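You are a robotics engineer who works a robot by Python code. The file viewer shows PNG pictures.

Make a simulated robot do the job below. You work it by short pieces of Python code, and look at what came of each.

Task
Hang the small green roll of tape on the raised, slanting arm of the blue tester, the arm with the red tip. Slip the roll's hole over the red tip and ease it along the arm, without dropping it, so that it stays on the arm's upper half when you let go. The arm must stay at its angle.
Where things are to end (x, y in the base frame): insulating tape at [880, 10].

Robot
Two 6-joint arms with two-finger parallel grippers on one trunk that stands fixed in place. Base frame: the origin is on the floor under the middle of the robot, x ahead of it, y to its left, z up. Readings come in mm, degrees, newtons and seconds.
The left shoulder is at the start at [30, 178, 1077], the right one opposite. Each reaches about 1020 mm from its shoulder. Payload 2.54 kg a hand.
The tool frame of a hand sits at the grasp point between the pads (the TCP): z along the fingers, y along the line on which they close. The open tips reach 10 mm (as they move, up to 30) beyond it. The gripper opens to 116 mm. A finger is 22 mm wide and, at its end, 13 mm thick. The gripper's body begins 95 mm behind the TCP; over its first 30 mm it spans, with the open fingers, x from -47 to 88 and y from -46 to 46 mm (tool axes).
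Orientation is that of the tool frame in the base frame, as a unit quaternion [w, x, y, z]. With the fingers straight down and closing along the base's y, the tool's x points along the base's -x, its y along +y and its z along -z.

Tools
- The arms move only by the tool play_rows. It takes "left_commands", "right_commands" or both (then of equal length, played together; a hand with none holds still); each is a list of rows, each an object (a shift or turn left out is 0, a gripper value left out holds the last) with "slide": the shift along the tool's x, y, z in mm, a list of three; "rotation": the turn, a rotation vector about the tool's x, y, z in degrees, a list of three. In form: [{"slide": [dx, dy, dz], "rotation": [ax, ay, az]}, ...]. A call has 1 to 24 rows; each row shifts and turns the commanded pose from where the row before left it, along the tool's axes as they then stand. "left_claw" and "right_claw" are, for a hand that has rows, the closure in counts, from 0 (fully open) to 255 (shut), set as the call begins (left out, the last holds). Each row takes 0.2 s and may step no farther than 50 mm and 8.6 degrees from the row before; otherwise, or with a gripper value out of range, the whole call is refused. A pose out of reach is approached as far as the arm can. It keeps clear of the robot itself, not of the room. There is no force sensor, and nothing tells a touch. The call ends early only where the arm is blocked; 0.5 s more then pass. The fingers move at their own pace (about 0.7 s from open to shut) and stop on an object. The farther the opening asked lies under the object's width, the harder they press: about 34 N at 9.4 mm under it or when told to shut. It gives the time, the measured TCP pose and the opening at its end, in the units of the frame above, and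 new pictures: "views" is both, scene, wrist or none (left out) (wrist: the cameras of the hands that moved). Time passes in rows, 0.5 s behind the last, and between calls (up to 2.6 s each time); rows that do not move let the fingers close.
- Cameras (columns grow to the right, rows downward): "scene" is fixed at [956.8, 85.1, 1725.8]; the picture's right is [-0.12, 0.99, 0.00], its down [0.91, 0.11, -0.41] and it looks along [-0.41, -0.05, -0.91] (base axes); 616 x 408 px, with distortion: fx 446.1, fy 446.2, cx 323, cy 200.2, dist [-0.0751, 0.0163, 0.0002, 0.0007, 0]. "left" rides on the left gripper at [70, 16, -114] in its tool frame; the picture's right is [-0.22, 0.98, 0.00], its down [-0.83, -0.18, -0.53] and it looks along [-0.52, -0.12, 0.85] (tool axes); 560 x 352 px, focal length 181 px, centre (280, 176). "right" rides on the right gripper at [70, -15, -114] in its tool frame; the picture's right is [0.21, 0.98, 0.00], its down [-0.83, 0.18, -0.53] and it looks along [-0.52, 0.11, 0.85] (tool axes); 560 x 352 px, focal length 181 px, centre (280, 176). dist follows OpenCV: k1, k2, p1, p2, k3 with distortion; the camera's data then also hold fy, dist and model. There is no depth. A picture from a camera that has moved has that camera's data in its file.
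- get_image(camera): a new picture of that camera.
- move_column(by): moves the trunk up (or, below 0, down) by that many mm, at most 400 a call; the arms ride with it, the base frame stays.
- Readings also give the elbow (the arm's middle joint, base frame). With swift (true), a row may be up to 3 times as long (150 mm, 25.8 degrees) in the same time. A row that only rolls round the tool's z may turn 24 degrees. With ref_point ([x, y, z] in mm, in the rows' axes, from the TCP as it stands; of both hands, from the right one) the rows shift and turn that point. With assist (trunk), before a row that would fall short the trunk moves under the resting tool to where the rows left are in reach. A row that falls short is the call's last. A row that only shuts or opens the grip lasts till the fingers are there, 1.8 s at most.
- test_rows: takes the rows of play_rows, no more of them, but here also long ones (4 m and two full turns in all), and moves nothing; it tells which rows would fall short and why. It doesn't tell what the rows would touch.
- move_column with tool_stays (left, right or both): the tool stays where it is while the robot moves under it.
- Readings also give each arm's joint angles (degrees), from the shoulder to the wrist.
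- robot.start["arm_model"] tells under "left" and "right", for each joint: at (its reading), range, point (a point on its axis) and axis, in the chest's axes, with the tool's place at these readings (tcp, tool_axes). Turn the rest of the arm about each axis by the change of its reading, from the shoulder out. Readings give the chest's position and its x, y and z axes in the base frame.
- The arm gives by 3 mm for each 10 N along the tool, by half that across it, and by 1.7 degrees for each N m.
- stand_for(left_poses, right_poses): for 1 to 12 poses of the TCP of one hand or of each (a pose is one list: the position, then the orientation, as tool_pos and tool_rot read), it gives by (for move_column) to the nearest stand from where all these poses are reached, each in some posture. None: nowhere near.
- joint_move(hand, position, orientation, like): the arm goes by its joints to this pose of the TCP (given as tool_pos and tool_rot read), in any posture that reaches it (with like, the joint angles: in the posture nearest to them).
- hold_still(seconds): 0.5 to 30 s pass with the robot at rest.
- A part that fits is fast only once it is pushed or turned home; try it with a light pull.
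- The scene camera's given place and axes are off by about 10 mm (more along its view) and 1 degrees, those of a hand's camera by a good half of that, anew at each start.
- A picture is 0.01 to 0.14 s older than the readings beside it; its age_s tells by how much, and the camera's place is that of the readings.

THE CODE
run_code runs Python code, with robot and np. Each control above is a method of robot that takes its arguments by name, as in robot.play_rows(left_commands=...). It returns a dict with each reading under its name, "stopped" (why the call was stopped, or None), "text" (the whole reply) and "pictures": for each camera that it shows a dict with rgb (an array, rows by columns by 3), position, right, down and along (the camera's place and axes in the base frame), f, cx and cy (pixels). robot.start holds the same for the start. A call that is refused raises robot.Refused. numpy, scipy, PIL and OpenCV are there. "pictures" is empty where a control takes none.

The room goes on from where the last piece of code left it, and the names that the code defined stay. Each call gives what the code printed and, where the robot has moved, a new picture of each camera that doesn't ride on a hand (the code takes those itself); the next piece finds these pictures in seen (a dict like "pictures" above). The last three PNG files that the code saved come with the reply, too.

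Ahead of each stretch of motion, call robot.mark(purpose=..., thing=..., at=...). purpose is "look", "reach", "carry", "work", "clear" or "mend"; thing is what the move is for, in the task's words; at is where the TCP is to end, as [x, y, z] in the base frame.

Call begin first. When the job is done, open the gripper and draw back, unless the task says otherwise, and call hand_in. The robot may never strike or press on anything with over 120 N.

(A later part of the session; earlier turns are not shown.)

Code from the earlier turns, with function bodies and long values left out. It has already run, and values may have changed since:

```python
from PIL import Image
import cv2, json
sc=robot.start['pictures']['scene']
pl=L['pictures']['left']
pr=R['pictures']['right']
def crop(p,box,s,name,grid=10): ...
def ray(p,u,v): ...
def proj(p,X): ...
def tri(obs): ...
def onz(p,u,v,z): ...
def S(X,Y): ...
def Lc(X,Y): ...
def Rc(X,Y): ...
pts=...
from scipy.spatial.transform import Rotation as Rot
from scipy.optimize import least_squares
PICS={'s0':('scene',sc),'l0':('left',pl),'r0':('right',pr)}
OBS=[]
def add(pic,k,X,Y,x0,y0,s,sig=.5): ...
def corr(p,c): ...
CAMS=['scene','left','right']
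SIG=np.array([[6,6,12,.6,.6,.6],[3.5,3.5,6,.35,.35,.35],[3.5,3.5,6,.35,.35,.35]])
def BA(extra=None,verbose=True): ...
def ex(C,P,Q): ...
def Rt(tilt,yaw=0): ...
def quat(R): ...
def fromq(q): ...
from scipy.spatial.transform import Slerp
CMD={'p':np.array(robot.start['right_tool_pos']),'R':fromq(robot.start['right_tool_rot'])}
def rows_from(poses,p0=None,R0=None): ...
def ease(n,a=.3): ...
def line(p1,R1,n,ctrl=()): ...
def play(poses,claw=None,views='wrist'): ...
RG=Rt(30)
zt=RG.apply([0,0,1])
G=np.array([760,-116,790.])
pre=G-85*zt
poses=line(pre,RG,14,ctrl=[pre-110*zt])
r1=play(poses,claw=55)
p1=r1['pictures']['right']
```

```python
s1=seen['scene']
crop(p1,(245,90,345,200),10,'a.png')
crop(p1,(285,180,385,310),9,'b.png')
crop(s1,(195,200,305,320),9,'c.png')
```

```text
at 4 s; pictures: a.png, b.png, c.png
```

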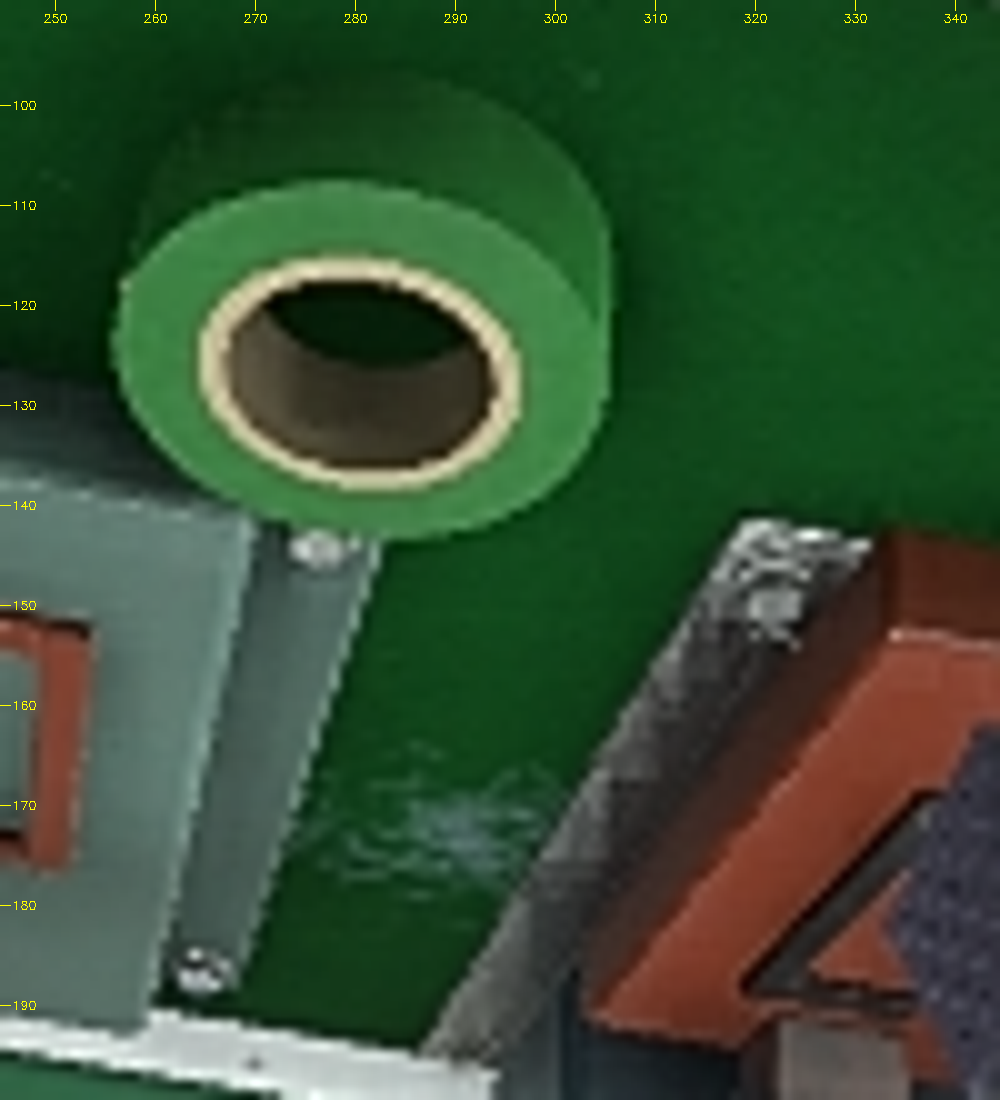

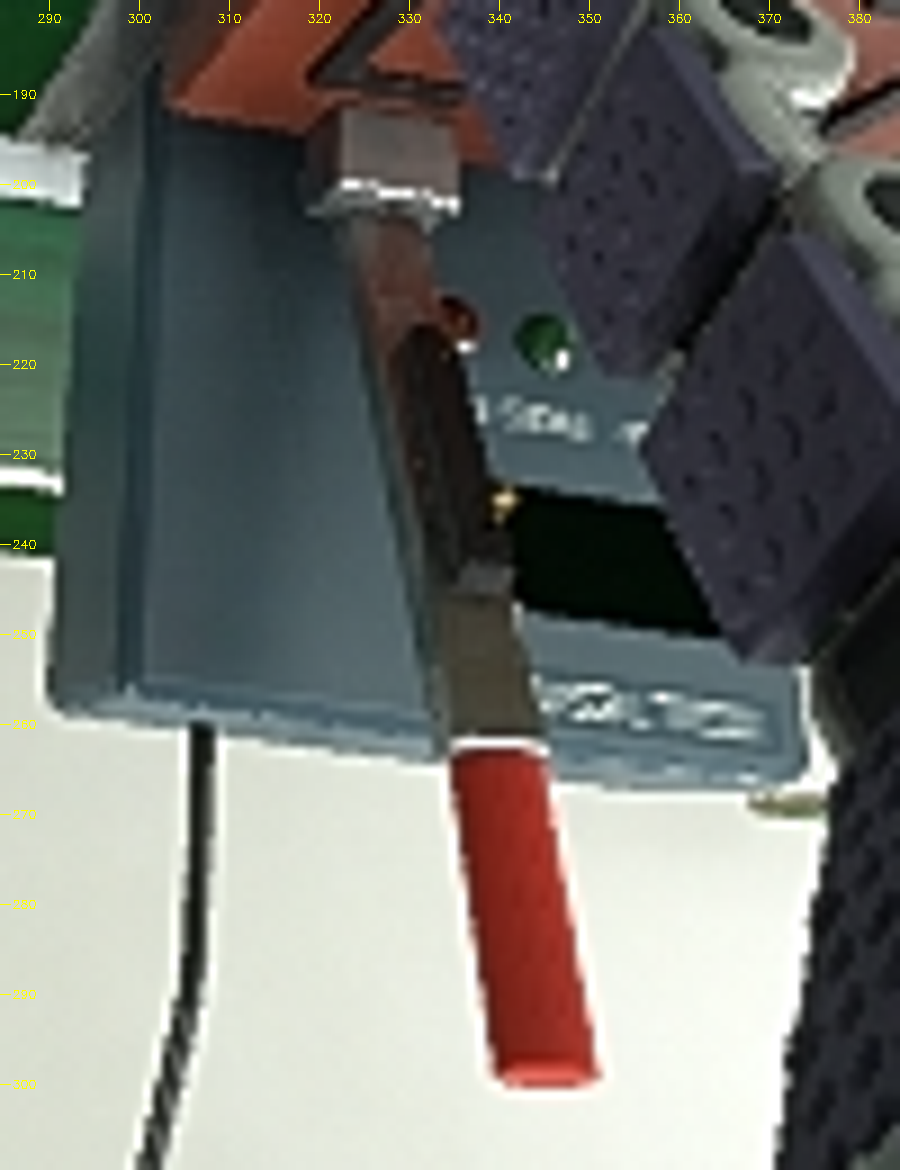

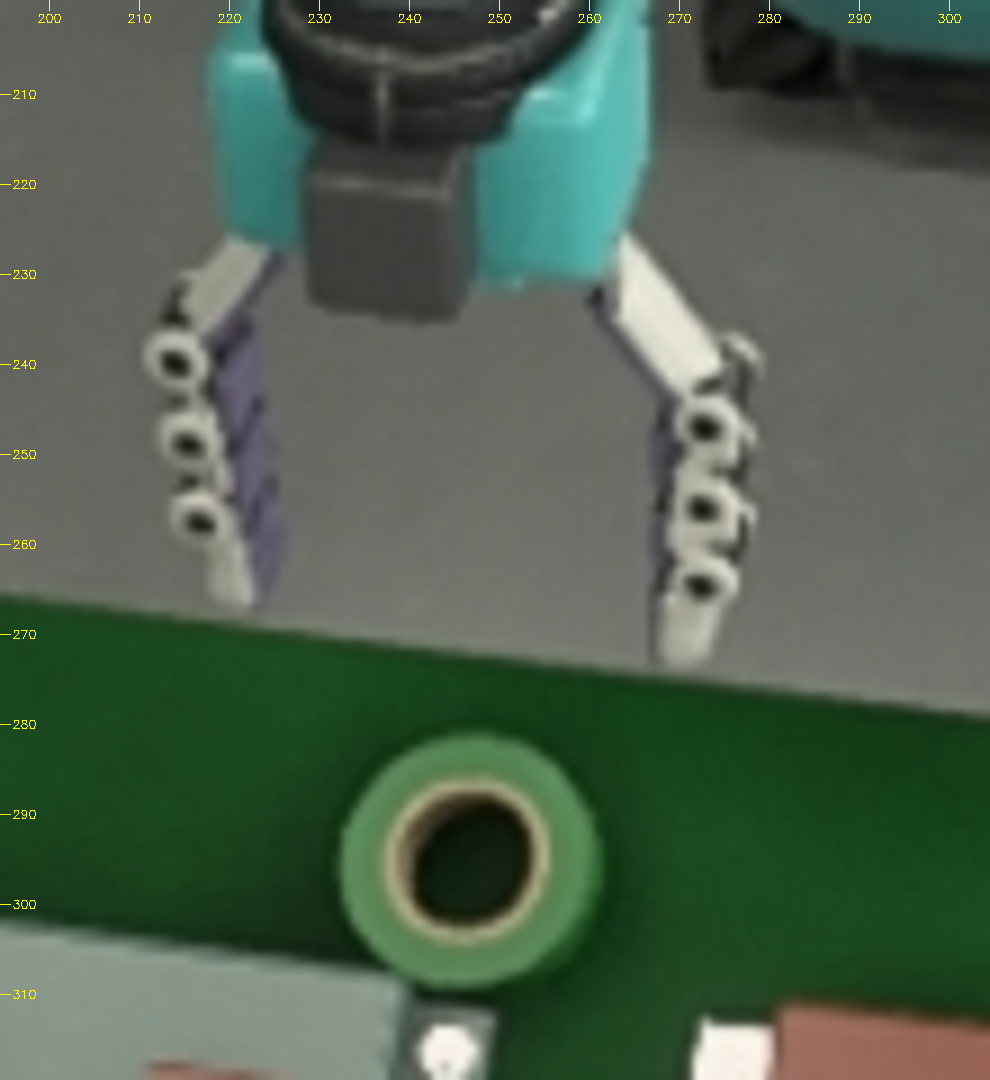

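```python
a=crop(p1,(185,130,245,200),10,'a.png');b=crop(p1,(325,150,385,220),10,'b.png')
Image.fromarray(np.hstack([a,b])).save('a.png')
a=crop(pr,(165,130,225,200),10,'b.png');b=crop(pr,(345,160,405,230),10,'b.png')
Image.fromarray(np.hstack([a,b])).save('b.png')
crop(p1,(360,145,450,215),10,'c.png')
```

```text
at 4 s; pictures: a.png, b.png, c.png
```

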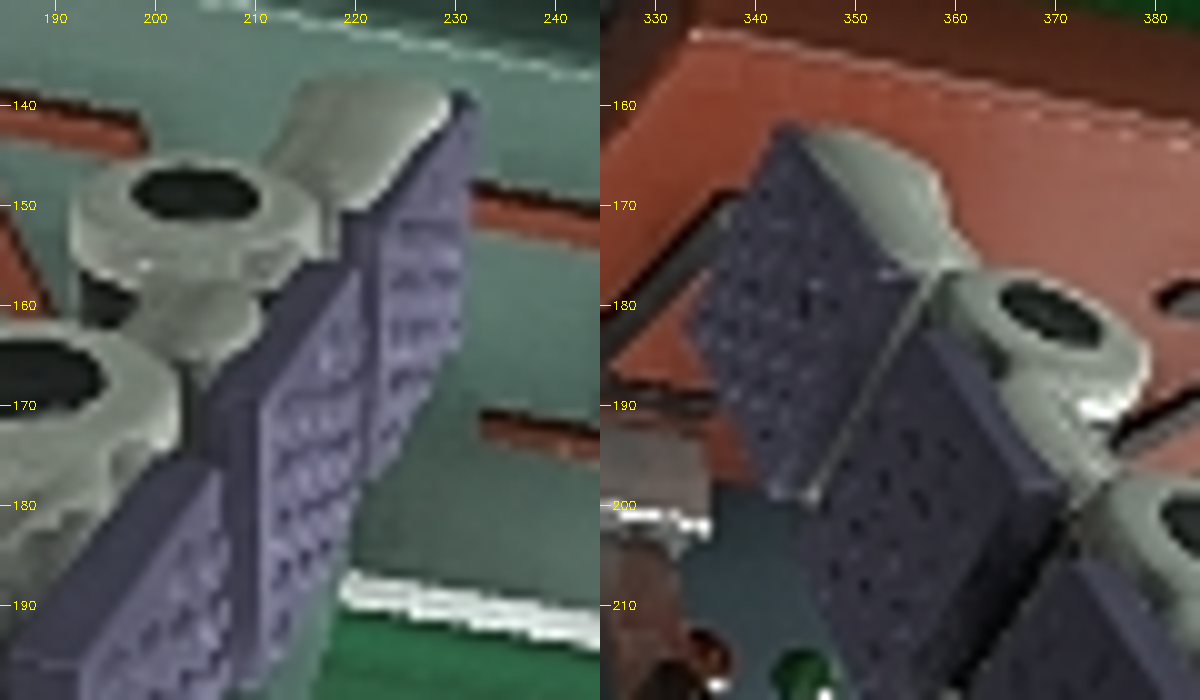

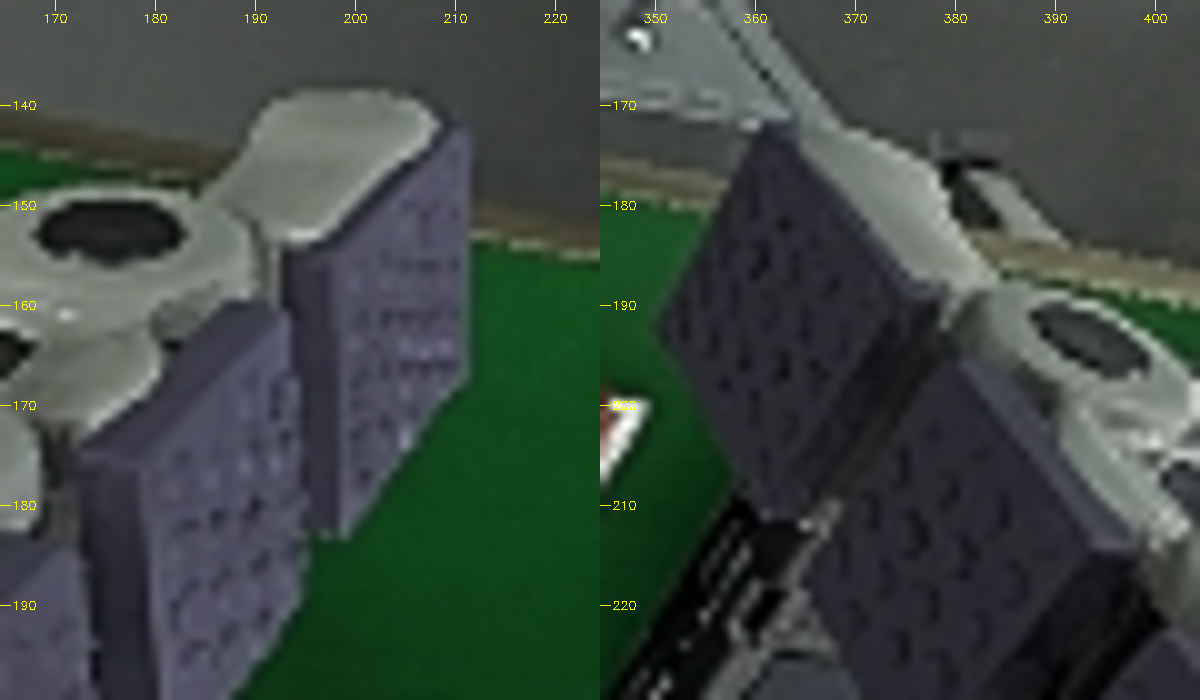

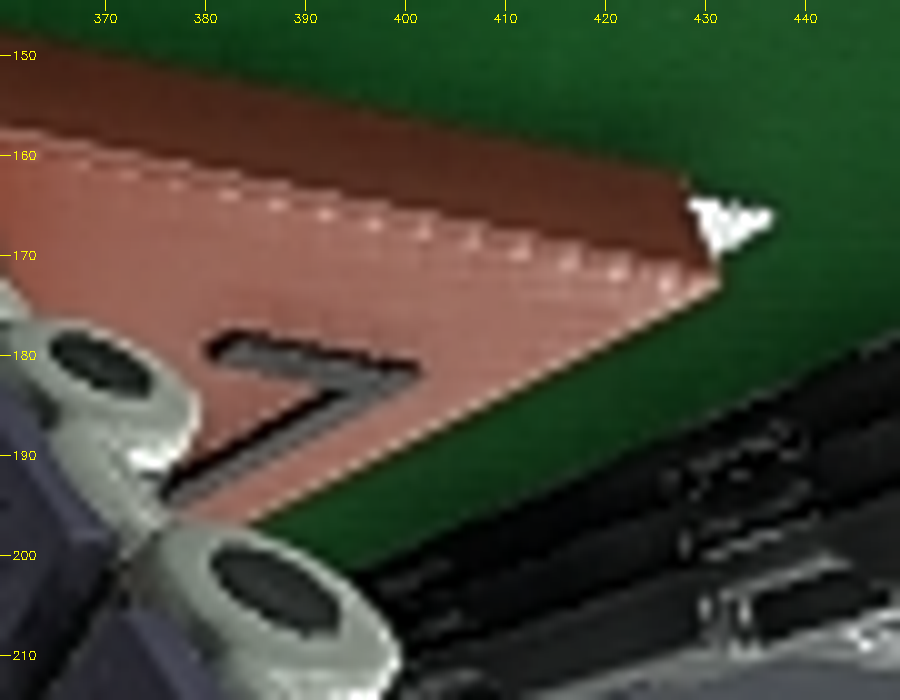

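```python
PICS['r1']=('right',p1);PICS['s1']=('scene',s1)
A_=(245,90,10);B_=(285,180,9)
add('r1','screwG',318,548,*A_);add('r1','screwG2',204,970,*A_);add('r1','plUL',892,634,*A_)
add('r1','gUR',66,652,*A_,.8);add('r1','gLR',54,856,*A_,.8);add('r1','LL',778,975,*A_,.8)
add('r1','plUR',720,283,360,145,10);add('r1','UR',385,382,360,145,10,.8)
add('r1','cap',548,1075,*B_);add('r1','redbase',494,750,*B_,1.);add('r1','pin',503,500,*B_,1.)
TOOL={'r0':(np.array(robot.start['right_tool_pos']),fromq(robot.start['right_tool_rot']),116.2),'r1':(np.array(r1['right_tool_pos']),fromq(r1['right_tool_rot']),90.7)}
FT={'r1':[(1,-1,0,231.7,140),(-1,-1,0,230.7,164.3),(1,-1,1,222.5,151.7),(-1,-1,1,222.3,177.3),(1,1,0,342.3,162),(-1,1,0,333,182),(1,1,1,352.5,177.5),(-1,1,1,342,199.2)],
'r0':[(1,-1,0,211.5,142.3),(-1,-1,0,211.5,167.5),(1,-1,1,197.5,155.7),(-1,-1,1,199,183.3),(1,1,0,361,172.3),(-1,1,0,350.2,192.7),(1,1,1,373.8,190),(-1,1,1,361.7,211.5)]}
# edge points of the roll's core ring (middle of the tan ring)
def ring_pts(p,c,rmin,rmax,n=36):
    im=p['rgb'].astype(np.float32);sc_=im[...,0]
    out=[]
    for a in np.linspace(0,2*np.pi,n,endpoint=False):
        r=np.arange(rmin,rmax,.1);u=(c[0]+r*np.cos(a)).astype(np.float32);v=(c[1]+r*np.sin(a)).astype(np.float32)
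        val=cv2.remap(sc_,u[None],v[None],cv2.INTER_CUBIC)[0];w=np.clip(val-.75*val.max(),0,None);rr=(w*r).sum()/w.sum()
        out.append((c[0]+rr*np.cos(a),c[1]+rr*np.sin(a)))
    return np.array(out)
RING={'r1':ring_pts(p1,(280.5,126.8),7,19),'s0':ring_pts(sc,(246.4,295.1),5,11),'r0':ring_pts(pr,(285.1,184.1),3,7)}
def rays(p,uv): return np.array([ray(p,*x)[1] for x in uv])
EX0={'hw':10.5,'zt0':10.,'zb0':-10.,'yb0':60.,'zt1':20.,'zb1':0.,'yb1':47.,'rx':768.,'ry':-116.,'rz':778.,'rr':18.}
def BA2(extra,EX,verbose=True):
    names=sorted({o[1] for o in OBS if sum(1 for q in OBS if q[1]==o[1])>1})
    ob=[o for o in OBS if o[1] in names];ne=len(EX)
    X0=np.array([tri([(PICS[o[0]][1],o[2],o[3]) for o in ob if o[1]==n])[0] for n in names])
    def unpack(x):
        C=x[:18].reshape(3,6);E=dict(zip(EX,x[18:18+ne]));P=dict(zip(names,x[18+ne:].reshape(-1,3)))
        return C,P,{k:corr(p,C[CAMS.index(c)]) for k,(c,p) in PICS.items()},E
    def f(x):
        C,P,Q,E=unpack(x)
        r=[(proj(Q[o[0]],P[o[1]])[0]-o[2:4])/o[4] for o in ob]
        return np.r_[np.concatenate(r),(C/SIG).ravel(),extra(C,P,Q,E)]
    s=least_squares(f,np.r_[np.zeros(18),list(EX.values()),X0.ravel()],loss='soft_l1',f_scale=2,x_scale='jac')
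    C,P,Q,E=unpack(s.x);sd=np.sqrt(np.diag(np.linalg.inv(s.jac.T@s.jac)))
    if verbose:
        print('cost',s.cost,len(s.fun));print(C.round(2));print({k:(round(v,1),round(sd[18+i],1)) for i,(k,v) in enumerate(E.items())})
        for i,n in enumerate(names): print(n,P[n].round(1),sd[18+ne+3*i:21+ne+3*i].round(1),[(o[0],(proj(Q[o[0]],P[n])[0]-o[2:4]).round(1).tolist()) for o in ob if o[1]==n])
    return C,P,Q,E
def ex2(C,P,Q,E):
    r=[ex(C,P,Q),[(E['hw']-10.5)/1,(E['zt0']-10)/1]]
    for k,L_ in FT.items():
        t,R,op=TOOL[k];i=k[1]
        for sx,sy,b,u,v in L_:
            X=[sx*E['hw'],sy*(E['yb'+i] if b else op/2),E['zb'+i] if b else E['zt'+i]]
            r.append((proj(Q[k],t+R.apply(X))[0]-(u,v))/1.0)
    for k,uv in RING.items():
        o=Q[k]['position'];d=rays(Q[k],uv[::2]);s=(E['rz']-o[2])/d[:,2];X=o+d*s[:,None]
        r.append((np.hypot(X[:,0]-E['rx'],X[:,1]-E['ry'])-E['rr'])/(s/Q[k]['f']*.5))
    return np.concatenate(r)
C,P,Q,E=BA2(ex2,EX0)
print(ex2(C,P,Q,E)[7:39].round(1))
```

```text
cost 35.0776668805176 239
[[-5.890e+00 -4.860e+00 -2.059e+01  1.100e-01 -5.700e-01  2.000e-02]
 [ 1.770e+00 -3.680e+00  5.080e+00  6.100e-01 -3.000e-01 -1.600e-01]
 [-5.140e+00 -2.290e+00  1.130e+00 -4.200e-01 -3.000e-01 -2.000e-02]]
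{'hw': (np.float64(10.5), np.float64(0.2)), 'zt0': (np.float64(9.7), np.float64(1.0)), 'zb0': (np.float64(-12.9), np.float64(1.3)), 'yb0': (np.float64(59.0), np.float64(0.6)), 'zt1': (np.float64(21.2), np.float64(1.4)), 'zb1': (np.float64(-0.9), np.float64(1.4)), 'yb1': (np.float64(47.0), np.float64(0.5)), 'rx': (np.float64(772.7), np.float64(1.6)), 'ry': (np.float64(-123.1), np.float64(0.4)), 'rz': (np.float64(766.8), np.float64(1.5)), 'rr': (np.float64(18.9), np.float64(0.2))}
LL [907.1 -16.  772.7] [2.1 1.1 1.5] [('s0', [0.5, -0.3]), ('l0', [-0.1, 0.3]), ('r0', [0.0, 0.0]), ('r1', [-1.2, 0.9])]
LR [907.1  91.6 772.8] [2.1 1.4 1.5] [('s0', [-0.1, 0.1]), ('l0', [0.1, -0.2]), ('r0', [-0.1, -0.0])]
UL [835.1 -16.  772.8] [1.9 1.1 1.5] [('s0', [0.1, 0.1]), ('l0', [-0.0, -0.0]), ('r0', [-0.1, -0.1])]
UR [835.2  91.  772.8] [1.8 1.3 1.5] [('s0', [-0.0, 0.1]), ('l0', [0.1, -0.3]), ('r0', [-0.2, 0.3]), ('r1', [0.2, -0.4])]
ball [ 871.6 -241.1  984.7] [2.  1.3 1.9] [('s0', [-0.2, -0.0]), ('r0', [0.4, -0.1])]
boxL [959.1 -38.4 897. ] [2.5 1.7 3.1] [('s0', [0.2, 0.0]), ('l0', [-0.3, -0.4]), ('r0', [-0.3, 0.4])]
boxR [958.6 114.9 894.8] [2.5 1.9 3.1] [('s0', [0.0, 0.2]), ('l0', [-0.6, -0.3]), ('r0', [0.5, 0.1])]
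cap [876.8   7.1 949.1] [1.6 1.  1. ] [('s0', [-0.1, -0.1]), ('l0', [0.4, -0.1]), ('r0', [-0.2, -0.0]), ('r1', [-0.0, 0.1])]
gLR [ 908.  -156.4  772.1] [2.2 1.  1.9] [('s0', [-0.1, 0.0]), ('r0', [0.2, -0.1]), ('r1', [0.1, 0.0])]
gUR [ 835.6 -156.2  773.1] [2.  0.9 1.9] [('s0', [-0.1, -0.1]), ('r0', [-0.0, 0.4]), ('r1', [0.3, -0.3])]
hinge [930.6   6.4 787.5] [2.7 1.9 4.1] [('s0', [0.0, -0.3]), ('l0', [0.7, 0.5]), ('r0', [-0.6, -0.3])]
pin [882.2   6.  864.9] [2.5 1.3 1.8] [('l0', [0.3, -0.3]), ('r0', [-0.1, -0.2]), ('r1', [-0.5, 1.0])]
plUL [797.9 -40.6 768.5] [1.7 0.8 1.4] [('s0', [0.1, -0.2]), ('l0', [0.0, 0.4]), ('r0', [0.3, 0.6]), ('r1', [-0.1, -0.3])]
plUR [797.8 116.9 768.5] [1.6 1.4 1.4] [('s0', [-0.0, 0.2]), ('l0', [-0.4, 0.2]), ('r0', [0.4, 0.5]), ('r1', [0.1, -0.3])]
redbase [889.1   6.9 903.5] [2.2 1.4 1.5] [('s0', [0.2, -0.3]), ('l0', [0.2, 0.5]), ('r0', [-0.7, 0.2]), ('r1', [0.1, -0.2])]
roll [ 772.6 -123.4  765.4] [1.9 1.1 3. ] [('s0', [0.0, -0.0]), ('r0', [-0.1, 0.0])]
screwG [ 818.5 -121.6  758.1] [2.  0.7 1.7] [('s0', [-0.3, 0.0]), ('r0', [0.1, -0.2]), ('r1', [0.2, 0.0])]
screwG0 [ 815.4 -302.4  754.2] [2.2 1.5 3.2] [('s0', [0.3, 0.0]), ('r0', [-0.5, 0.1])]
screwG2 [ 984.8 -121.6  756.2] [2.5 0.9 1.6] [('s0', [-0.1, 0.2]), ('l0', [-0.3, -0.3]), ('r0', [-0.0, -0.3]), ('r1', [0.2, 0.2])]
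tcorner [ 715.9 -699.5  748.7] [2.7 3.6 4.2] [('s0', [-0.0, 0.1]), ('r0', [0.1, -0.0]), ('l0', [-0.3, -0.0])]
[ 1.2  0.4  0.4 -0.7  0.6  0.5 -0.4  0.3  0.2  0.3  0.3  0.5  0.7 -0.5
 -0.  -0.5 -0.5  0.1 -0.7 -0.4 -0.   0.5 -0.6  0.2 -0.3 -0.3 -0.5 -0.2
  0.5 -0.6 -1.1 -0.2]
at 4 s; pictures: none, as the robot has not moved
```

```python
a=crop(sc,(125,10,255,90),9,'a.png');b=crop(sc,(395,75,525,155),9,'b.png')
Image.fromarray(np.vstack([a,b])).save('a.png')
def dark(p,u,v,r):
    g=cv2.resize(p['rgb'].astype(np.float32).mean(2),None,fx=4,fy=4,interpolation=cv2.INTER_CUBIC)
    from scipy import ndimage as ni
    U,V=int((u+.5)*4),int((v+.5)*4);R=int(r*4)
    w=g[V-R:V+R,U-R:U+R];c=w[R-2:R+2,R-2:R+2].mean();th=(c+np.percentile(w,80))/2
    lab,_=ni.label(w<th);m=lab==lab[R,R];yy,xx=np.nonzero(m)
    return round((xx.mean()+U-R+.5)/4-.5,2),round((yy.mean()+V-R+.5)/4-.5,2),int(m.sum()/16)
print([dark(p1,*x) for x in[(204,148.8,10),(186,167,12),(160,196,16),(369.5,181,9),(387,203.5,11),(413,235,14)]])
print([dark(pr,*x) for x in[(175,152.5,11),(149.5,174,14),(107,209,19),(393,193.5,10),(417.5,220,12),(452,260,15)]])
print([dark(pl,*x) for x in[(170.5,206,10),(147,235.5,12),(111,280.5,16),(395.5,166.5,12),(425,192,14),(475,233.5,20)]])
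print([dark(s1,195+X/9-.5,200+Y/9-.5,3.5) for X,Y in[(199,521),(186,442),(175,362),(701,586),(702,508),(703,427)]])
```

```text
[(np.float64(204.09), np.float64(149.01), 56), (np.float64(186.93), np.float64(167.44), 101), (np.float64(160.7), np.float64(195.72), 210), (np.float64(369.62), np.float64(181.0), 42), (np.float64(387.13), np.float64(203.52), 73), (np.float64(412.31), np.float64(235.91), 130)]
[(np.float64(175.59), np.float64(152.66), 78), (np.float64(149.7), np.float64(174.1), 142), (np.float64(107.44), np.float64(209.02), 317), (np.float64(393.49), np.float64(193.66), 55), (np.float64(417.13), np.float64(220.35), 98), (np.float64(452.63), np.float64(260.44), 181)]
[(np.float64(170.85), np.float64(206.01), 44), (np.float64(147.37), np.float64(235.34), 84), (np.float64(111.41), np.float64(280.17), 179), (np.float64(395.32), np.float64(166.46), 79), (np.float64(425.22), np.float64(191.67), 163), (np.float64(475.22), np.float64(233.72), 414)]
[(np.float64(216.65), np.float64(257.79), 6), (np.float64(215.45), np.float64(249.14), 7), (np.float64(213.99), np.float64(240.01), 6), (np.float64(272.36), np.float64(264.76), 7), (np.float64(272.56), np.float64(256.14), 7), (np.float64(272.78), np.float64(247.15), 7)]
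at 4 s; pictures: b.png, a.png
```

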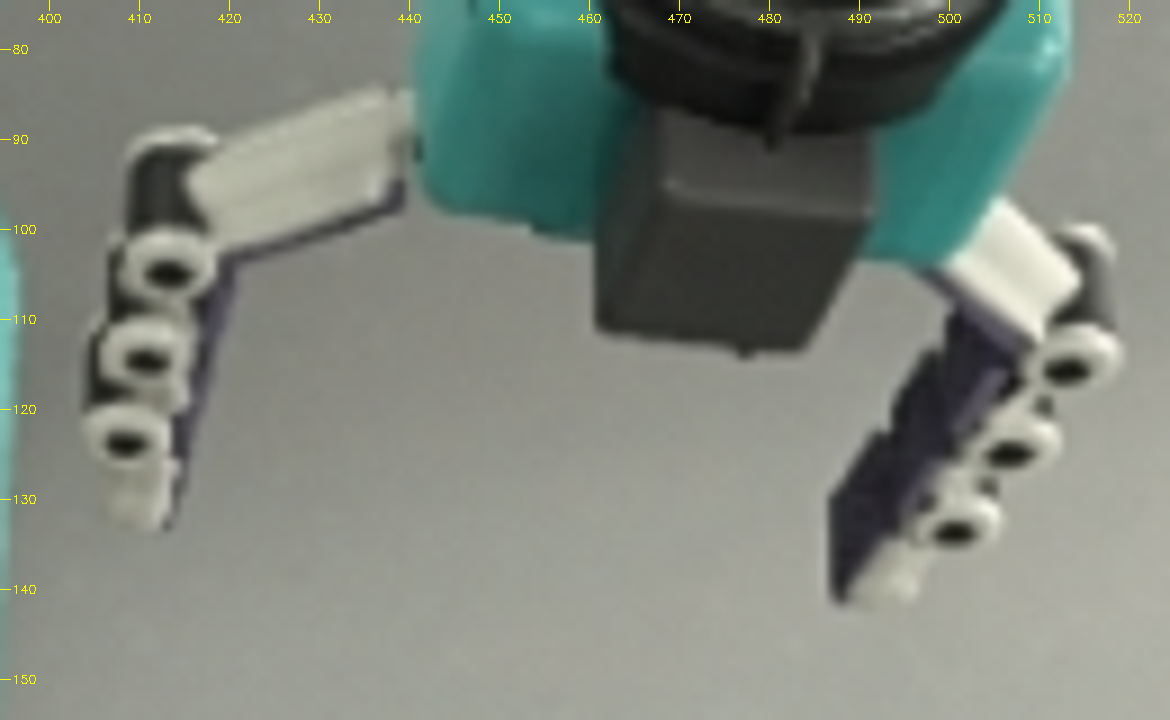

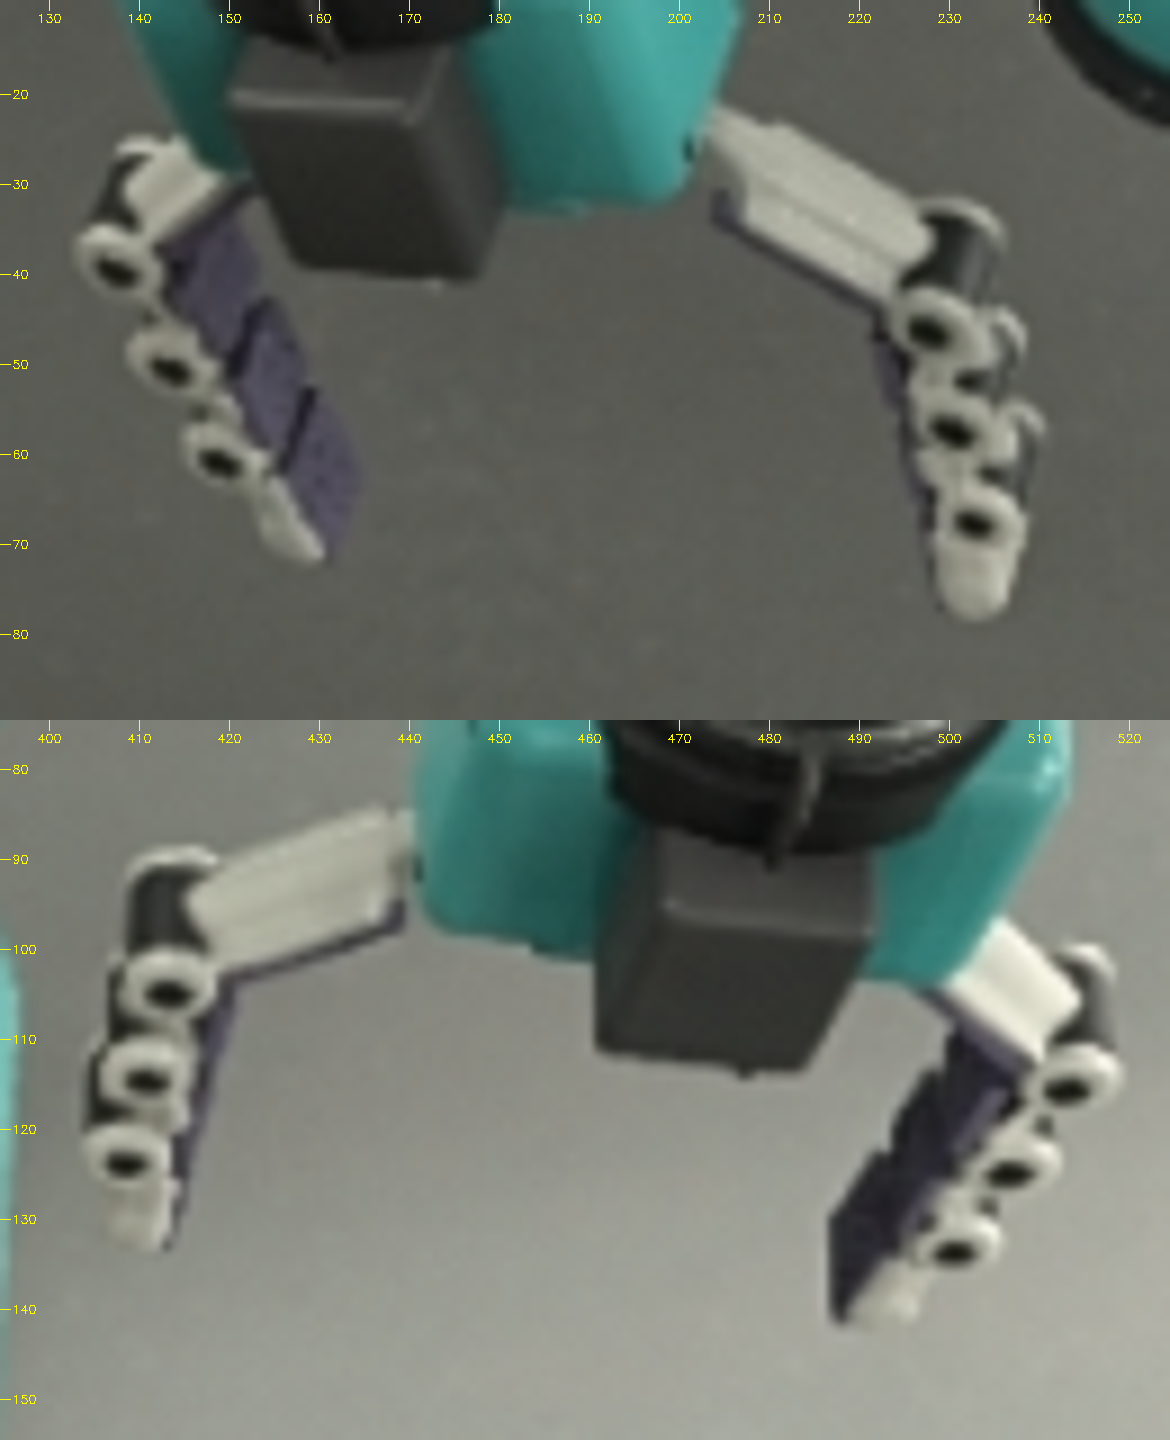

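```python
TOOL['l0']=(np.array(robot.start['left_tool_pos']),fromq(robot.start['left_tool_rot']),116.1)
J=[]  # (picture, tool key, geometry key, side x, list of 6 uv)
J.append(('r1','r1','1',1,[dark(p1,*x)[:2] for x in[(204,148.8,10),(186,167,12),(160,196,16),(369.5,181,9),(387,203.5,11),(413,235,14)]]))
J.append(('r0','r0','0',1,[dark(pr,*x)[:2] for x in[(175,152.5,11),(149.5,174,14),(107,209,19),(393,193.5,10),(417.5,220,12),(452,260,15)]]))
J.append(('l0','l0','0',1,[dark(pl,*x)[:2] for x in[(170.5,206,10),(147,235.5,12),(111,280.5,16),(395.5,166.5,12),(425,192,14),(475,233.5,20)]]))
J.append(('s1','r1','1',-1,[dark(s1,195+X/9-.5,200+Y/9-.5,3.5)[:2] for X,Y in[(199,521),(186,442),(175,362),(701,586),(702,508),(703,427)]]))
J.append(('s0','r0','0',-1,[(125+X/9-.5,10+Y/9-.5) for X,Y in[(218,463),(168,369),(115,270),(973,523),(952,430),(929,331)]]))
J.append(('s0','l0','0',-1,[(395+X/9-.5,75+Y/9-.5) for X,Y in[(126,443),(146,360),(168,272),(955,532),(1010,453),(1067,369)]]))
EX1=dict(E)
for j in range(3):
    EX1['xj%d'%j]=14.
    for g,op,z in(('0',116,-15),('1',90.7,-4)): EX1['yj%d%s'%(j,g)]=op/2+12;EX1['zj%d%s'%(j,g)]=z-25.*j
def jres(Q,E):
    r=[]
    for pic,tk,g,sx,uv in J:
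        t,R,op=TOOL[tk]
        X=[[sx*E['xj%d'%j],sy*E['yj%d%s'%(j,g)],E['zj%d%s'%(j,g)]] for sy in(-1,1) for j in range(3)]
        r.append(((proj(Q[pic],t+R.apply(X))-np.array(uv))/.6).ravel())
    return r
def ex3(C,P,Q,E): return np.r_[ex2(C,P,Q,E),np.concatenate(jres(Q,E))]
C,P,Q,E=BA2(ex3,EX1)
for x in jres(Q,E):print((x*.6).round(1))
```

```text
cost 46.51162442861332 311
[[ -5.4  -14.39 -23.91  -0.36  -0.55  -0.08]
 [  0.74  -7.49   1.7    0.37  -0.09  -0.18]
 [ -5.19  -2.22   0.13  -0.38  -0.28  -0.05]]
{'hw': (np.float64(10.6), np.float64(0.2)), 'zt0': (np.float64(9.5), np.float64(0.9)), 'zb0': (np.float64(-13.1), np.float64(1.3)), 'yb0': (np.float64(59.5), np.float64(0.5)), 'zt1': (np.float64(21.1), np.float64(1.4)), 'zb1': (np.float64(-0.9), np.float64(1.3)), 'yb1': (np.float64(47.3), np.float64(0.5)), 'rx': (np.float64(772.6), np.float64(1.0)), 'ry': (np.float64(-123.0), np.float64(0.3)), 'rz': (np.float64(766.5), np.float64(1.1)), 'rr': (np.float64(18.9), np.float64(0.1)), 'xj0': (np.float64(12.4), np.float64(0.5)), 'yj00': (np.float64(70.4), np.float64(0.4)), 'zj00': (np.float64(-17.1), np.float64(1.3)), 'yj01': (np.float64(58.2), np.float64(0.5)), 'zj01': (np.float64(-5.0), np.float64(1.4)), 'xj1': (np.float64(12.5), np.float64(0.5)), 'yj10': (np.float64(71.1), np.float64(0.4)), 'zj10': (np.float64(-41.1), np.float64(1.2)), 'yj11': (np.float64(58.8), np.float64(0.4)), 'zj11': (np.float64(-29.2), np.float64(1.2)), 'xj2': (np.float64(12.5), np.float64(0.5)), 'yj20': (np.float64(71.7), np.float64(0.4)), 'zj20': (np.float64(-65.2), np.float64(1.2)), 'yj21': (np.float64(59.3), np.float64(0.4)), 'zj21': (np.float64(-53.3), np.float64(1.2))}
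LL [907.4 -15.4 772.2] [1.4 0.9 1.3] [('s0', [0.4, -0.3]), ('l0', [-0.1, 0.3]), ('r0', [0.1, 0.0]), ('r1', [-1.0, 0.9])]
LR [907.3  93.  772.3] [1.3 0.9 1.3] [('s0', [-0.2, 0.1]), ('l0', [0.2, -0.3]), ('r0', [0.1, 0.0])]
UL [834.9 -15.4 772.3] [1.3 0.9 1.3] [('s0', [0.0, 0.1]), ('l0', [0.0, 0.0]), ('r0', [-0.0, -0.2])]
UR [835.1  92.1 772.3] [1.2 0.9 1.3] [('s0', [-0.2, 0.2]), ('l0', [0.1, -0.3]), ('r0', [-0.1, 0.3]), ('r1', [0.4, -0.6])]
ball [ 870.3 -241.6  986. ] [1.  0.9 1.7] [('s0', [-0.1, -0.0]), ('r0', [0.1, -0.0])]
boxL [958.8 -38.  897.4] [1.8 1.6 3.1] [('s0', [0.2, 0.1]), ('l0', [-0.3, -0.4]), ('r0', [-0.2, 0.5])]
boxR [958.1 116.3 895.1] [1.8 1.6 3.1] [('s0', [-0.1, 0.3]), ('l0', [-0.5, -0.4]), ('r0', [0.8, 0.2])]
cap [875.7   7.3 949.5] [0.9 0.6 0.9] [('s0', [-0.3, 0.1]), ('l0', [0.4, -0.1]), ('r0', [-0.2, -0.1]), ('r1', [0.2, 0.1])]
gLR [ 908.5 -156.4  771.7] [1.4 0.9 1.7] [('s0', [-0.1, -0.0]), ('r0', [0.1, -0.0]), ('r1', [0.1, -0.0])]
gUR [ 835.7 -156.3  772.8] [1.4 0.8 1.7] [('s0', [-0.2, -0.1]), ('r0', [-0.1, 0.4]), ('r1', [0.4, -0.3])]
hinge [930.8   7.2 787.1] [2.1 1.8 4. ] [('s0', [-0.0, -0.3]), ('l0', [0.8, 0.5]), ('r0', [-0.5, -0.2])]
pin [881.9   6.4 864.9] [2.1 1.2 1.7] [('l0', [0.3, -0.3]), ('r0', [-0.1, -0.2]), ('r1', [-0.5, 0.9])]
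plUL [797.7 -40.2 768.1] [1.2 0.6 1.2] [('s0', [-0.0, -0.2]), ('l0', [0.0, 0.5]), ('r0', [0.3, 0.6]), ('r1', [-0.0, -0.3])]
plUR [797.6 118.  768.1] [1.1 0.9 1.2] [('s0', [-0.2, 0.3]), ('l0', [-0.4, 0.3]), ('r0', [0.5, 0.5]), ('r1', [0.2, -0.4])]
redbase [888.4   7.3 903.8] [1.6 1.2 1.5] [('s0', [-0.0, -0.2]), ('l0', [0.2, 0.5]), ('r0', [-0.6, 0.2]), ('r1', [0.3, -0.2])]
roll [ 772.5 -123.2  765. ] [1.3 1.1 2.8] [('s0', [0.0, -0.0]), ('r0', [-0.1, 0.0])]
screwG [ 818.6 -121.6  757.7] [1.4 0.7 1.5] [('s0', [-0.4, 0.0]), ('r0', [0.0, -0.1]), ('r1', [0.3, 0.0])]
screwG0 [ 815.8 -303.   753.7] [1.4 1.5 3. ] [('s0', [0.3, 0.0]), ('r0', [-0.6, 0.1])]
screwG2 [ 985.9 -121.5  755.6] [1.4 0.8 1.5] [('s0', [-0.1, 0.1]), ('l0', [-0.3, -0.3]), ('r0', [-0.1, -0.2]), ('r1', [0.3, 0.2])]
tcorner [ 716.6 -701.8  747.1] [1.5 2.6 3. ] [('s0', [0.1, 0.2]), ('r0', [0.0, -0.1]), ('l0', [-0.4, 0.1])]
[ 0.5 -0.   0.4  0.   0.4 -0.1  0.7 -0.2  0.6 -0.2  0.6  0. ]
[-0.1  0.1 -0.4  0.1 -0.8  0.1 -0.3  0.  -0.6 -0.  -1.  -0.1]
[ 0.2 -0.1 -0.   0.  -0.1  0.1  0.3 -0.1  0.1 -0.1 -0.2  0.1]
[ 0.2 -0.1  0.  -0.2  0.1  0.   0.2 -0.2  0.1 -0.2 -0.  -0. ]
[ 0.2  0.1  0.1  0.3 -0.   0.3  0.1  0.1 -0.   0.1 -0.2  0.2]
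[ 0.1 -0.2  0.1 -0.   0.1  0.1  0.2 -0.4  0.1 -0.3  0.2 -0.3]
at 4 s; pictures: none, as the robot has not moved
```

```python
def circ(c,n,r,N=60):
    n=np.array(n,float);n/=np.linalg.norm(n);a=np.cross(n,[0,1,0]);a/=np.linalg.norm(a);b=np.cross(n,a)
    t=np.linspace(0,2*np.pi,N)[:,None];return np.array(c)+r*(np.cos(t)*a+np.sin(t)*b)
def over(q,box,s,curves,name,gain=1):
    q2=dict(q);q2['rgb']=np.clip(q['rgb']*float(gain),0,255).astype(np.uint8)
    im=crop(q2,box,s,name)
    for X,col in curves:
        uv=(proj(q,X)-box[:2]+.5)*s
        cv2.polylines(im,[np.round(uv*8).astype(np.int32)],False,col,1,cv2.LINE_AA,3)
    Image.fromarray(im).save(name);return im
rc=np.array([E['rx'],E['ry'],E['rz']]);up=np.array([0,0,1.])
cv=[(circ(rc,up,31.5),(255,0,255)),(circ(rc,up,17),(255,0,255)),(circ(rc-19*up,up,31.5),(0,255,255)),(circ(rc-19*up,up,17),(0,255,255))]
over(Q['r1'],(245,85,315,150),14,cv,'a.png',1.6)
print(onz(Q['r1'],269.5,141.3,768),onz(Q['s0'],239.5,308.5,768))
print([onz(Q['r1'],u/3-.5,v/3-.5,747.5).round(1) for u,v in[(600,165),(900,238),(1300,338)]],[onz(Q['s0'],u,v,747.5).round(1) for u,v in[(250,272.5),(300,278.5),(370,287.5)]])
```

```text
[ 801.6907486  -133.19344202  768.        ] [ 804.06351704 -132.2998333   768.        ]
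[array([ 716. , -217.2,  747.5]), array([ 715.9, -115.2,  747.5]), array([716.7,  42.9, 747.5])] [array([ 716.5, -128.3,  747.5]), array([716.2, -11.4, 747.5]), array([717.8, 149.6, 747.5])]
at 4 s; pictures: a.png
```

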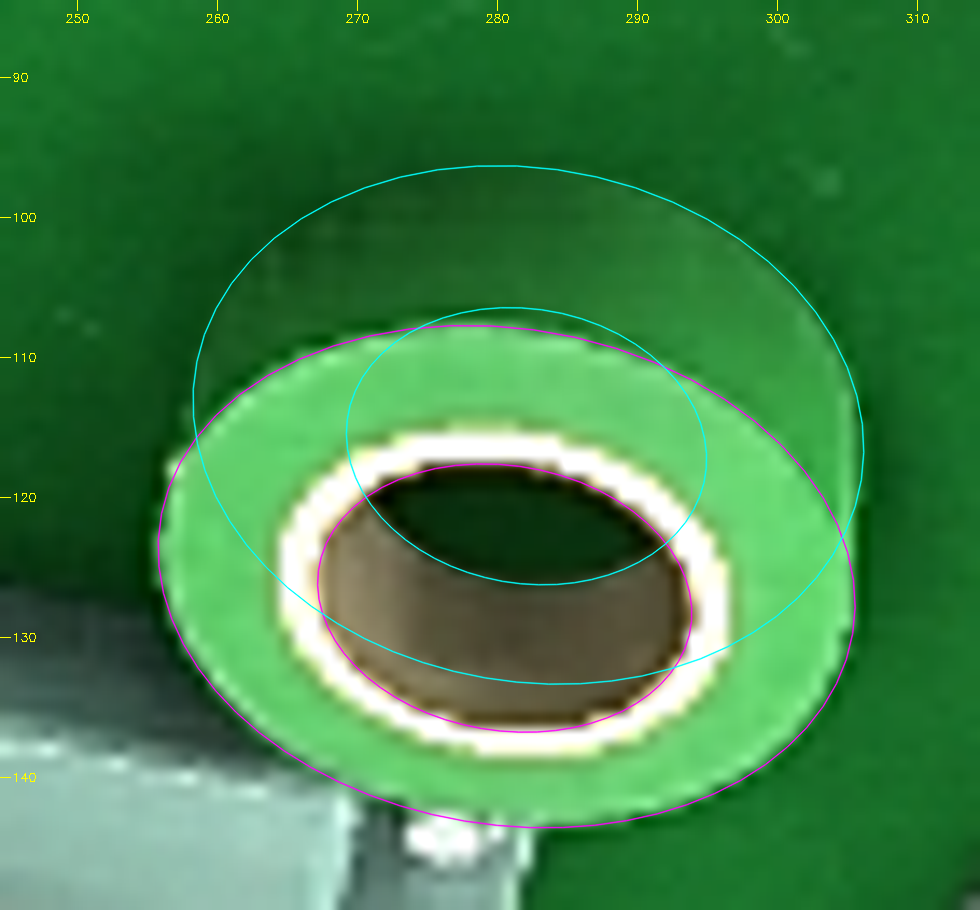

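```python
G=np.array([766.2,-122.4,780.3])
robot.mark(purpose='reach',thing='green roll of tape',at=G.round().tolist())
r2=play(line(G,RG,6,ctrl=[G-45*zt]),views='none')
r3=play([(G,RG)],claw=140)
p3=r3['pictures']['right']
Image.fromarray(p3['rgb']).resize((1400,880),Image.BICUBIC).save('r.png')
```

```text
stopped None t 5.7 pos [764.6, -121.9, 782.0] cmd [ 766.2 -122.4  780.3] rot err [0.03 0.23 0.11] open 90.7 joints [-5.2, 60.3, 0.0, 141.1, -3.0, 60.1, 6.1] chest [3.0, -0.1, 1077.0]
stopped None t 6.5 pos [765.1, -121.7, 781.9] cmd [ 766.2 -122.4  780.3] rot err [0.   0.23 0.  ] open 61.2 joints [-5.2, 60.4, 0.0, 141.0, -3.0, 60.2, 6.1] chest [2.9, -0.0, 1077.0]
at 7 s; pictures: scene, r.png
```

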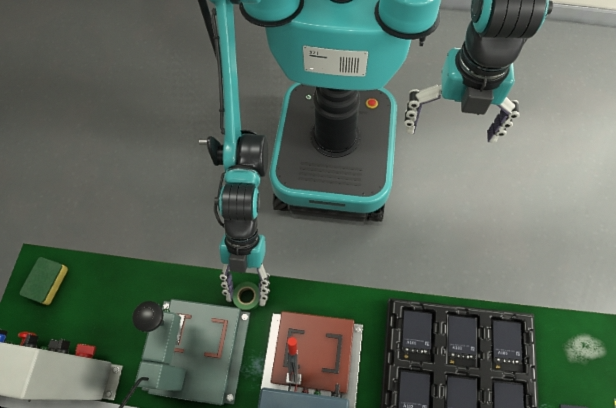

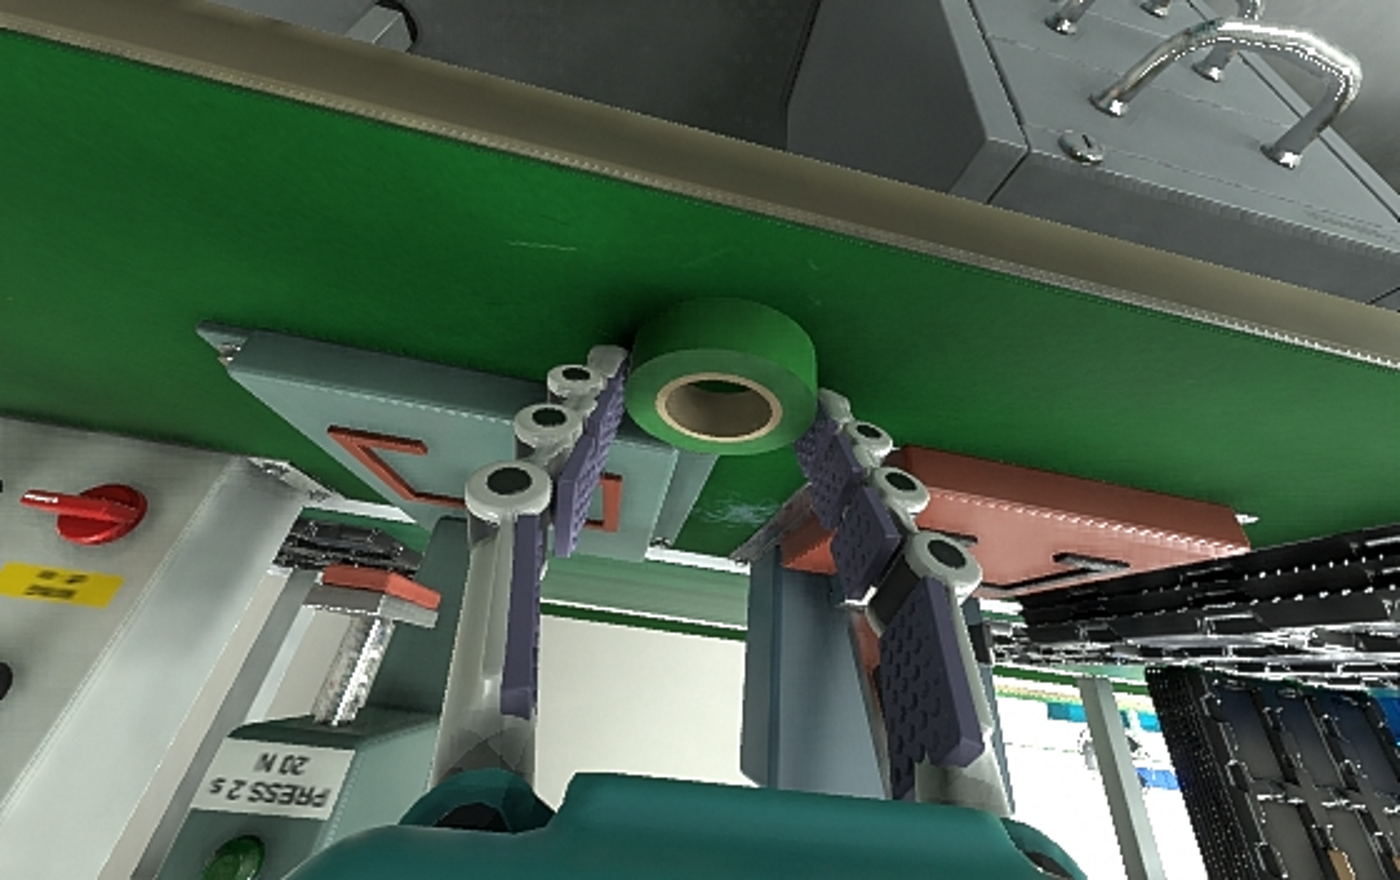

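```python
def toolpose(r): return np.array(r['right_tool_pos']),fromq(r['right_tool_rot'])
q3=corr(p3,C[2]);t3,R3=toolpose(r3)
ring3=ring_pts(p3,(287.2,162.2),10,28)
def fit_ring(q,uv,c0,n0,rr=18.9,fixn=False):
    d=rays(q,uv);o=q['position']
    def f(x):
        n=np.array(n0)+np.array([x[3],x[4],0]);n/=np.linalg.norm(n);c=x[:3]
        s=((c-o)@n)/(d@n);X=o+d*s[:,None]
        return np.r_[(np.linalg.norm(X-c,axis=1)-rr)/.3,x[3:5]/(.001 if fixn else .3)]
    s=least_squares(f,np.r_[c0,0,0],loss='soft_l1');n=np.array(n0)+np.array([*s.x[3:5],0])
    return s.x[:3],n/np.linalg.norm(n),s.cost
print(fit_ring(q3,ring3,rc,up));c3,n3,_=fit_ring(q3,ring3,rc,up,fixn=True);print(c3,_)
rc3=np.array([772.6,-121.7,766.5])
def rollcv(c,n): return [(circ(c,n,31.2),(255,0,255)),(circ(c,n,17),(255,0,255)),(circ(c-19*n,n,31.2),(0,255,255)),(circ(c-19*n,n,17),(0,255,255))]
over(q3,(235,110,345,195),10,rollcv(rc3,up),'a.png',1.5)
ROLLT=R3.inv().apply(rc3-t3);ROLLN=R3.inv().apply(up);print(ROLLT,ROLLN)
cap=P['cap'].copy();ax=cap-P['hinge'];ax[1]=0;ax/=np.linalg.norm(ax);ang=np.degrees(np.arctan2(-ax[0],ax[2]));print(ang)
fw=np.array([ax[2],0,-ax[0]]);ey=np.array([0,1.,0])
def armcv(cap,ax,r=8.5,h=8):
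    fw=np.array([ax[2],0,-ax[0]])
    cv=[(circ(cap,ax,r),(0,255,255)),(circ(cap-48*ax,ax,r),(0,255,255))]
    for a in(-1,1):
        for b in(-1,1): cv.append((np.array([cap-48*ax+a*h*ey+b*h*fw,cap-165*ax+a*h*ey+b*h*fw]),(255,255,0)))
    return cv
over(Q['r1'],(305,185,365,310),9,armcv(cap,ax),'b.png',1.5)
RH=Rt(30+ang)
def tcp_for(top,R): return top-R.apply(ROLLT)
H=tcp_for(cap+40*ax,RH);print(H)
poses=line(H,RH,13,ctrl=[G+[-12,0,130],H+[-75,-10,15]])
hand=np.array([[x,y,z] for x in(-13,13) for y in(-56,-44,-31,31,44,56) for z in(28,15,0,-25,-50)]+[[x,y,-95] for x in(-47,0,45,88) for y in(-46,0,46)])
rollp=np.vstack([circ(ROLLT,ROLLN,31.3,24),circ(ROLLT-19*ROLLN,ROLLN,31.3,24),circ(ROLLT-19*ROLLN,ROLLN,17,12)])
armp=np.array([cap-s*ax for s in np.arange(0,170,3)])
for p_,R_ in poses:
    X=p_+R_.apply(np.vstack([hand,rollp]))
    print(p_.round(),np.linalg.norm(X[:,None]-armp,axis=2).min().round(),np.linalg.norm(X-P['ball'],axis=1).min().round())
print(robot.test_rows(right_commands=rows_from(poses+[(tcp_for(cap-60*ax,RH),RH)]))['text'])
```

```text
(array([ 771.26053668, -122.52686361,  767.13484137]), array([-0.00564426,  0.00304639,  0.99997943]), np.float64(3.477592931912446))
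[ 770.66452206 -122.63655714  767.52573515] 4.136773893693852
[ 1.13529324  0.         17.09155082] [-0.49647301  0.         -0.86805216]
18.742454749941416
[850.79199397   7.30354142 999.47669118]
[ 766. -122.  786.] 154.0 164.0
[ 764. -121.  803.] 152.0 157.0
[ 763. -117.  828.] 143.0 152.0
[ 763. -109.  856.] 131.0 152.0
[765. -98. 884.] 116.0 158.0
[768. -84. 910.] 100.0 153.0
[773. -68. 935.] 82.0 150.0
[781. -50. 958.] 66.0 154.0
[793. -31. 978.] 47.0 163.0
[809. -12. 993.] 31.0 176.0
[ 829.    1. 1000.] 29.0 187.0
[ 845.    6. 1000.] 26.0 192.0
[851.   7. 999.] 27.0 193.0
every row is in reach
at 7 s; pictures: scene, a.png, b.png
```

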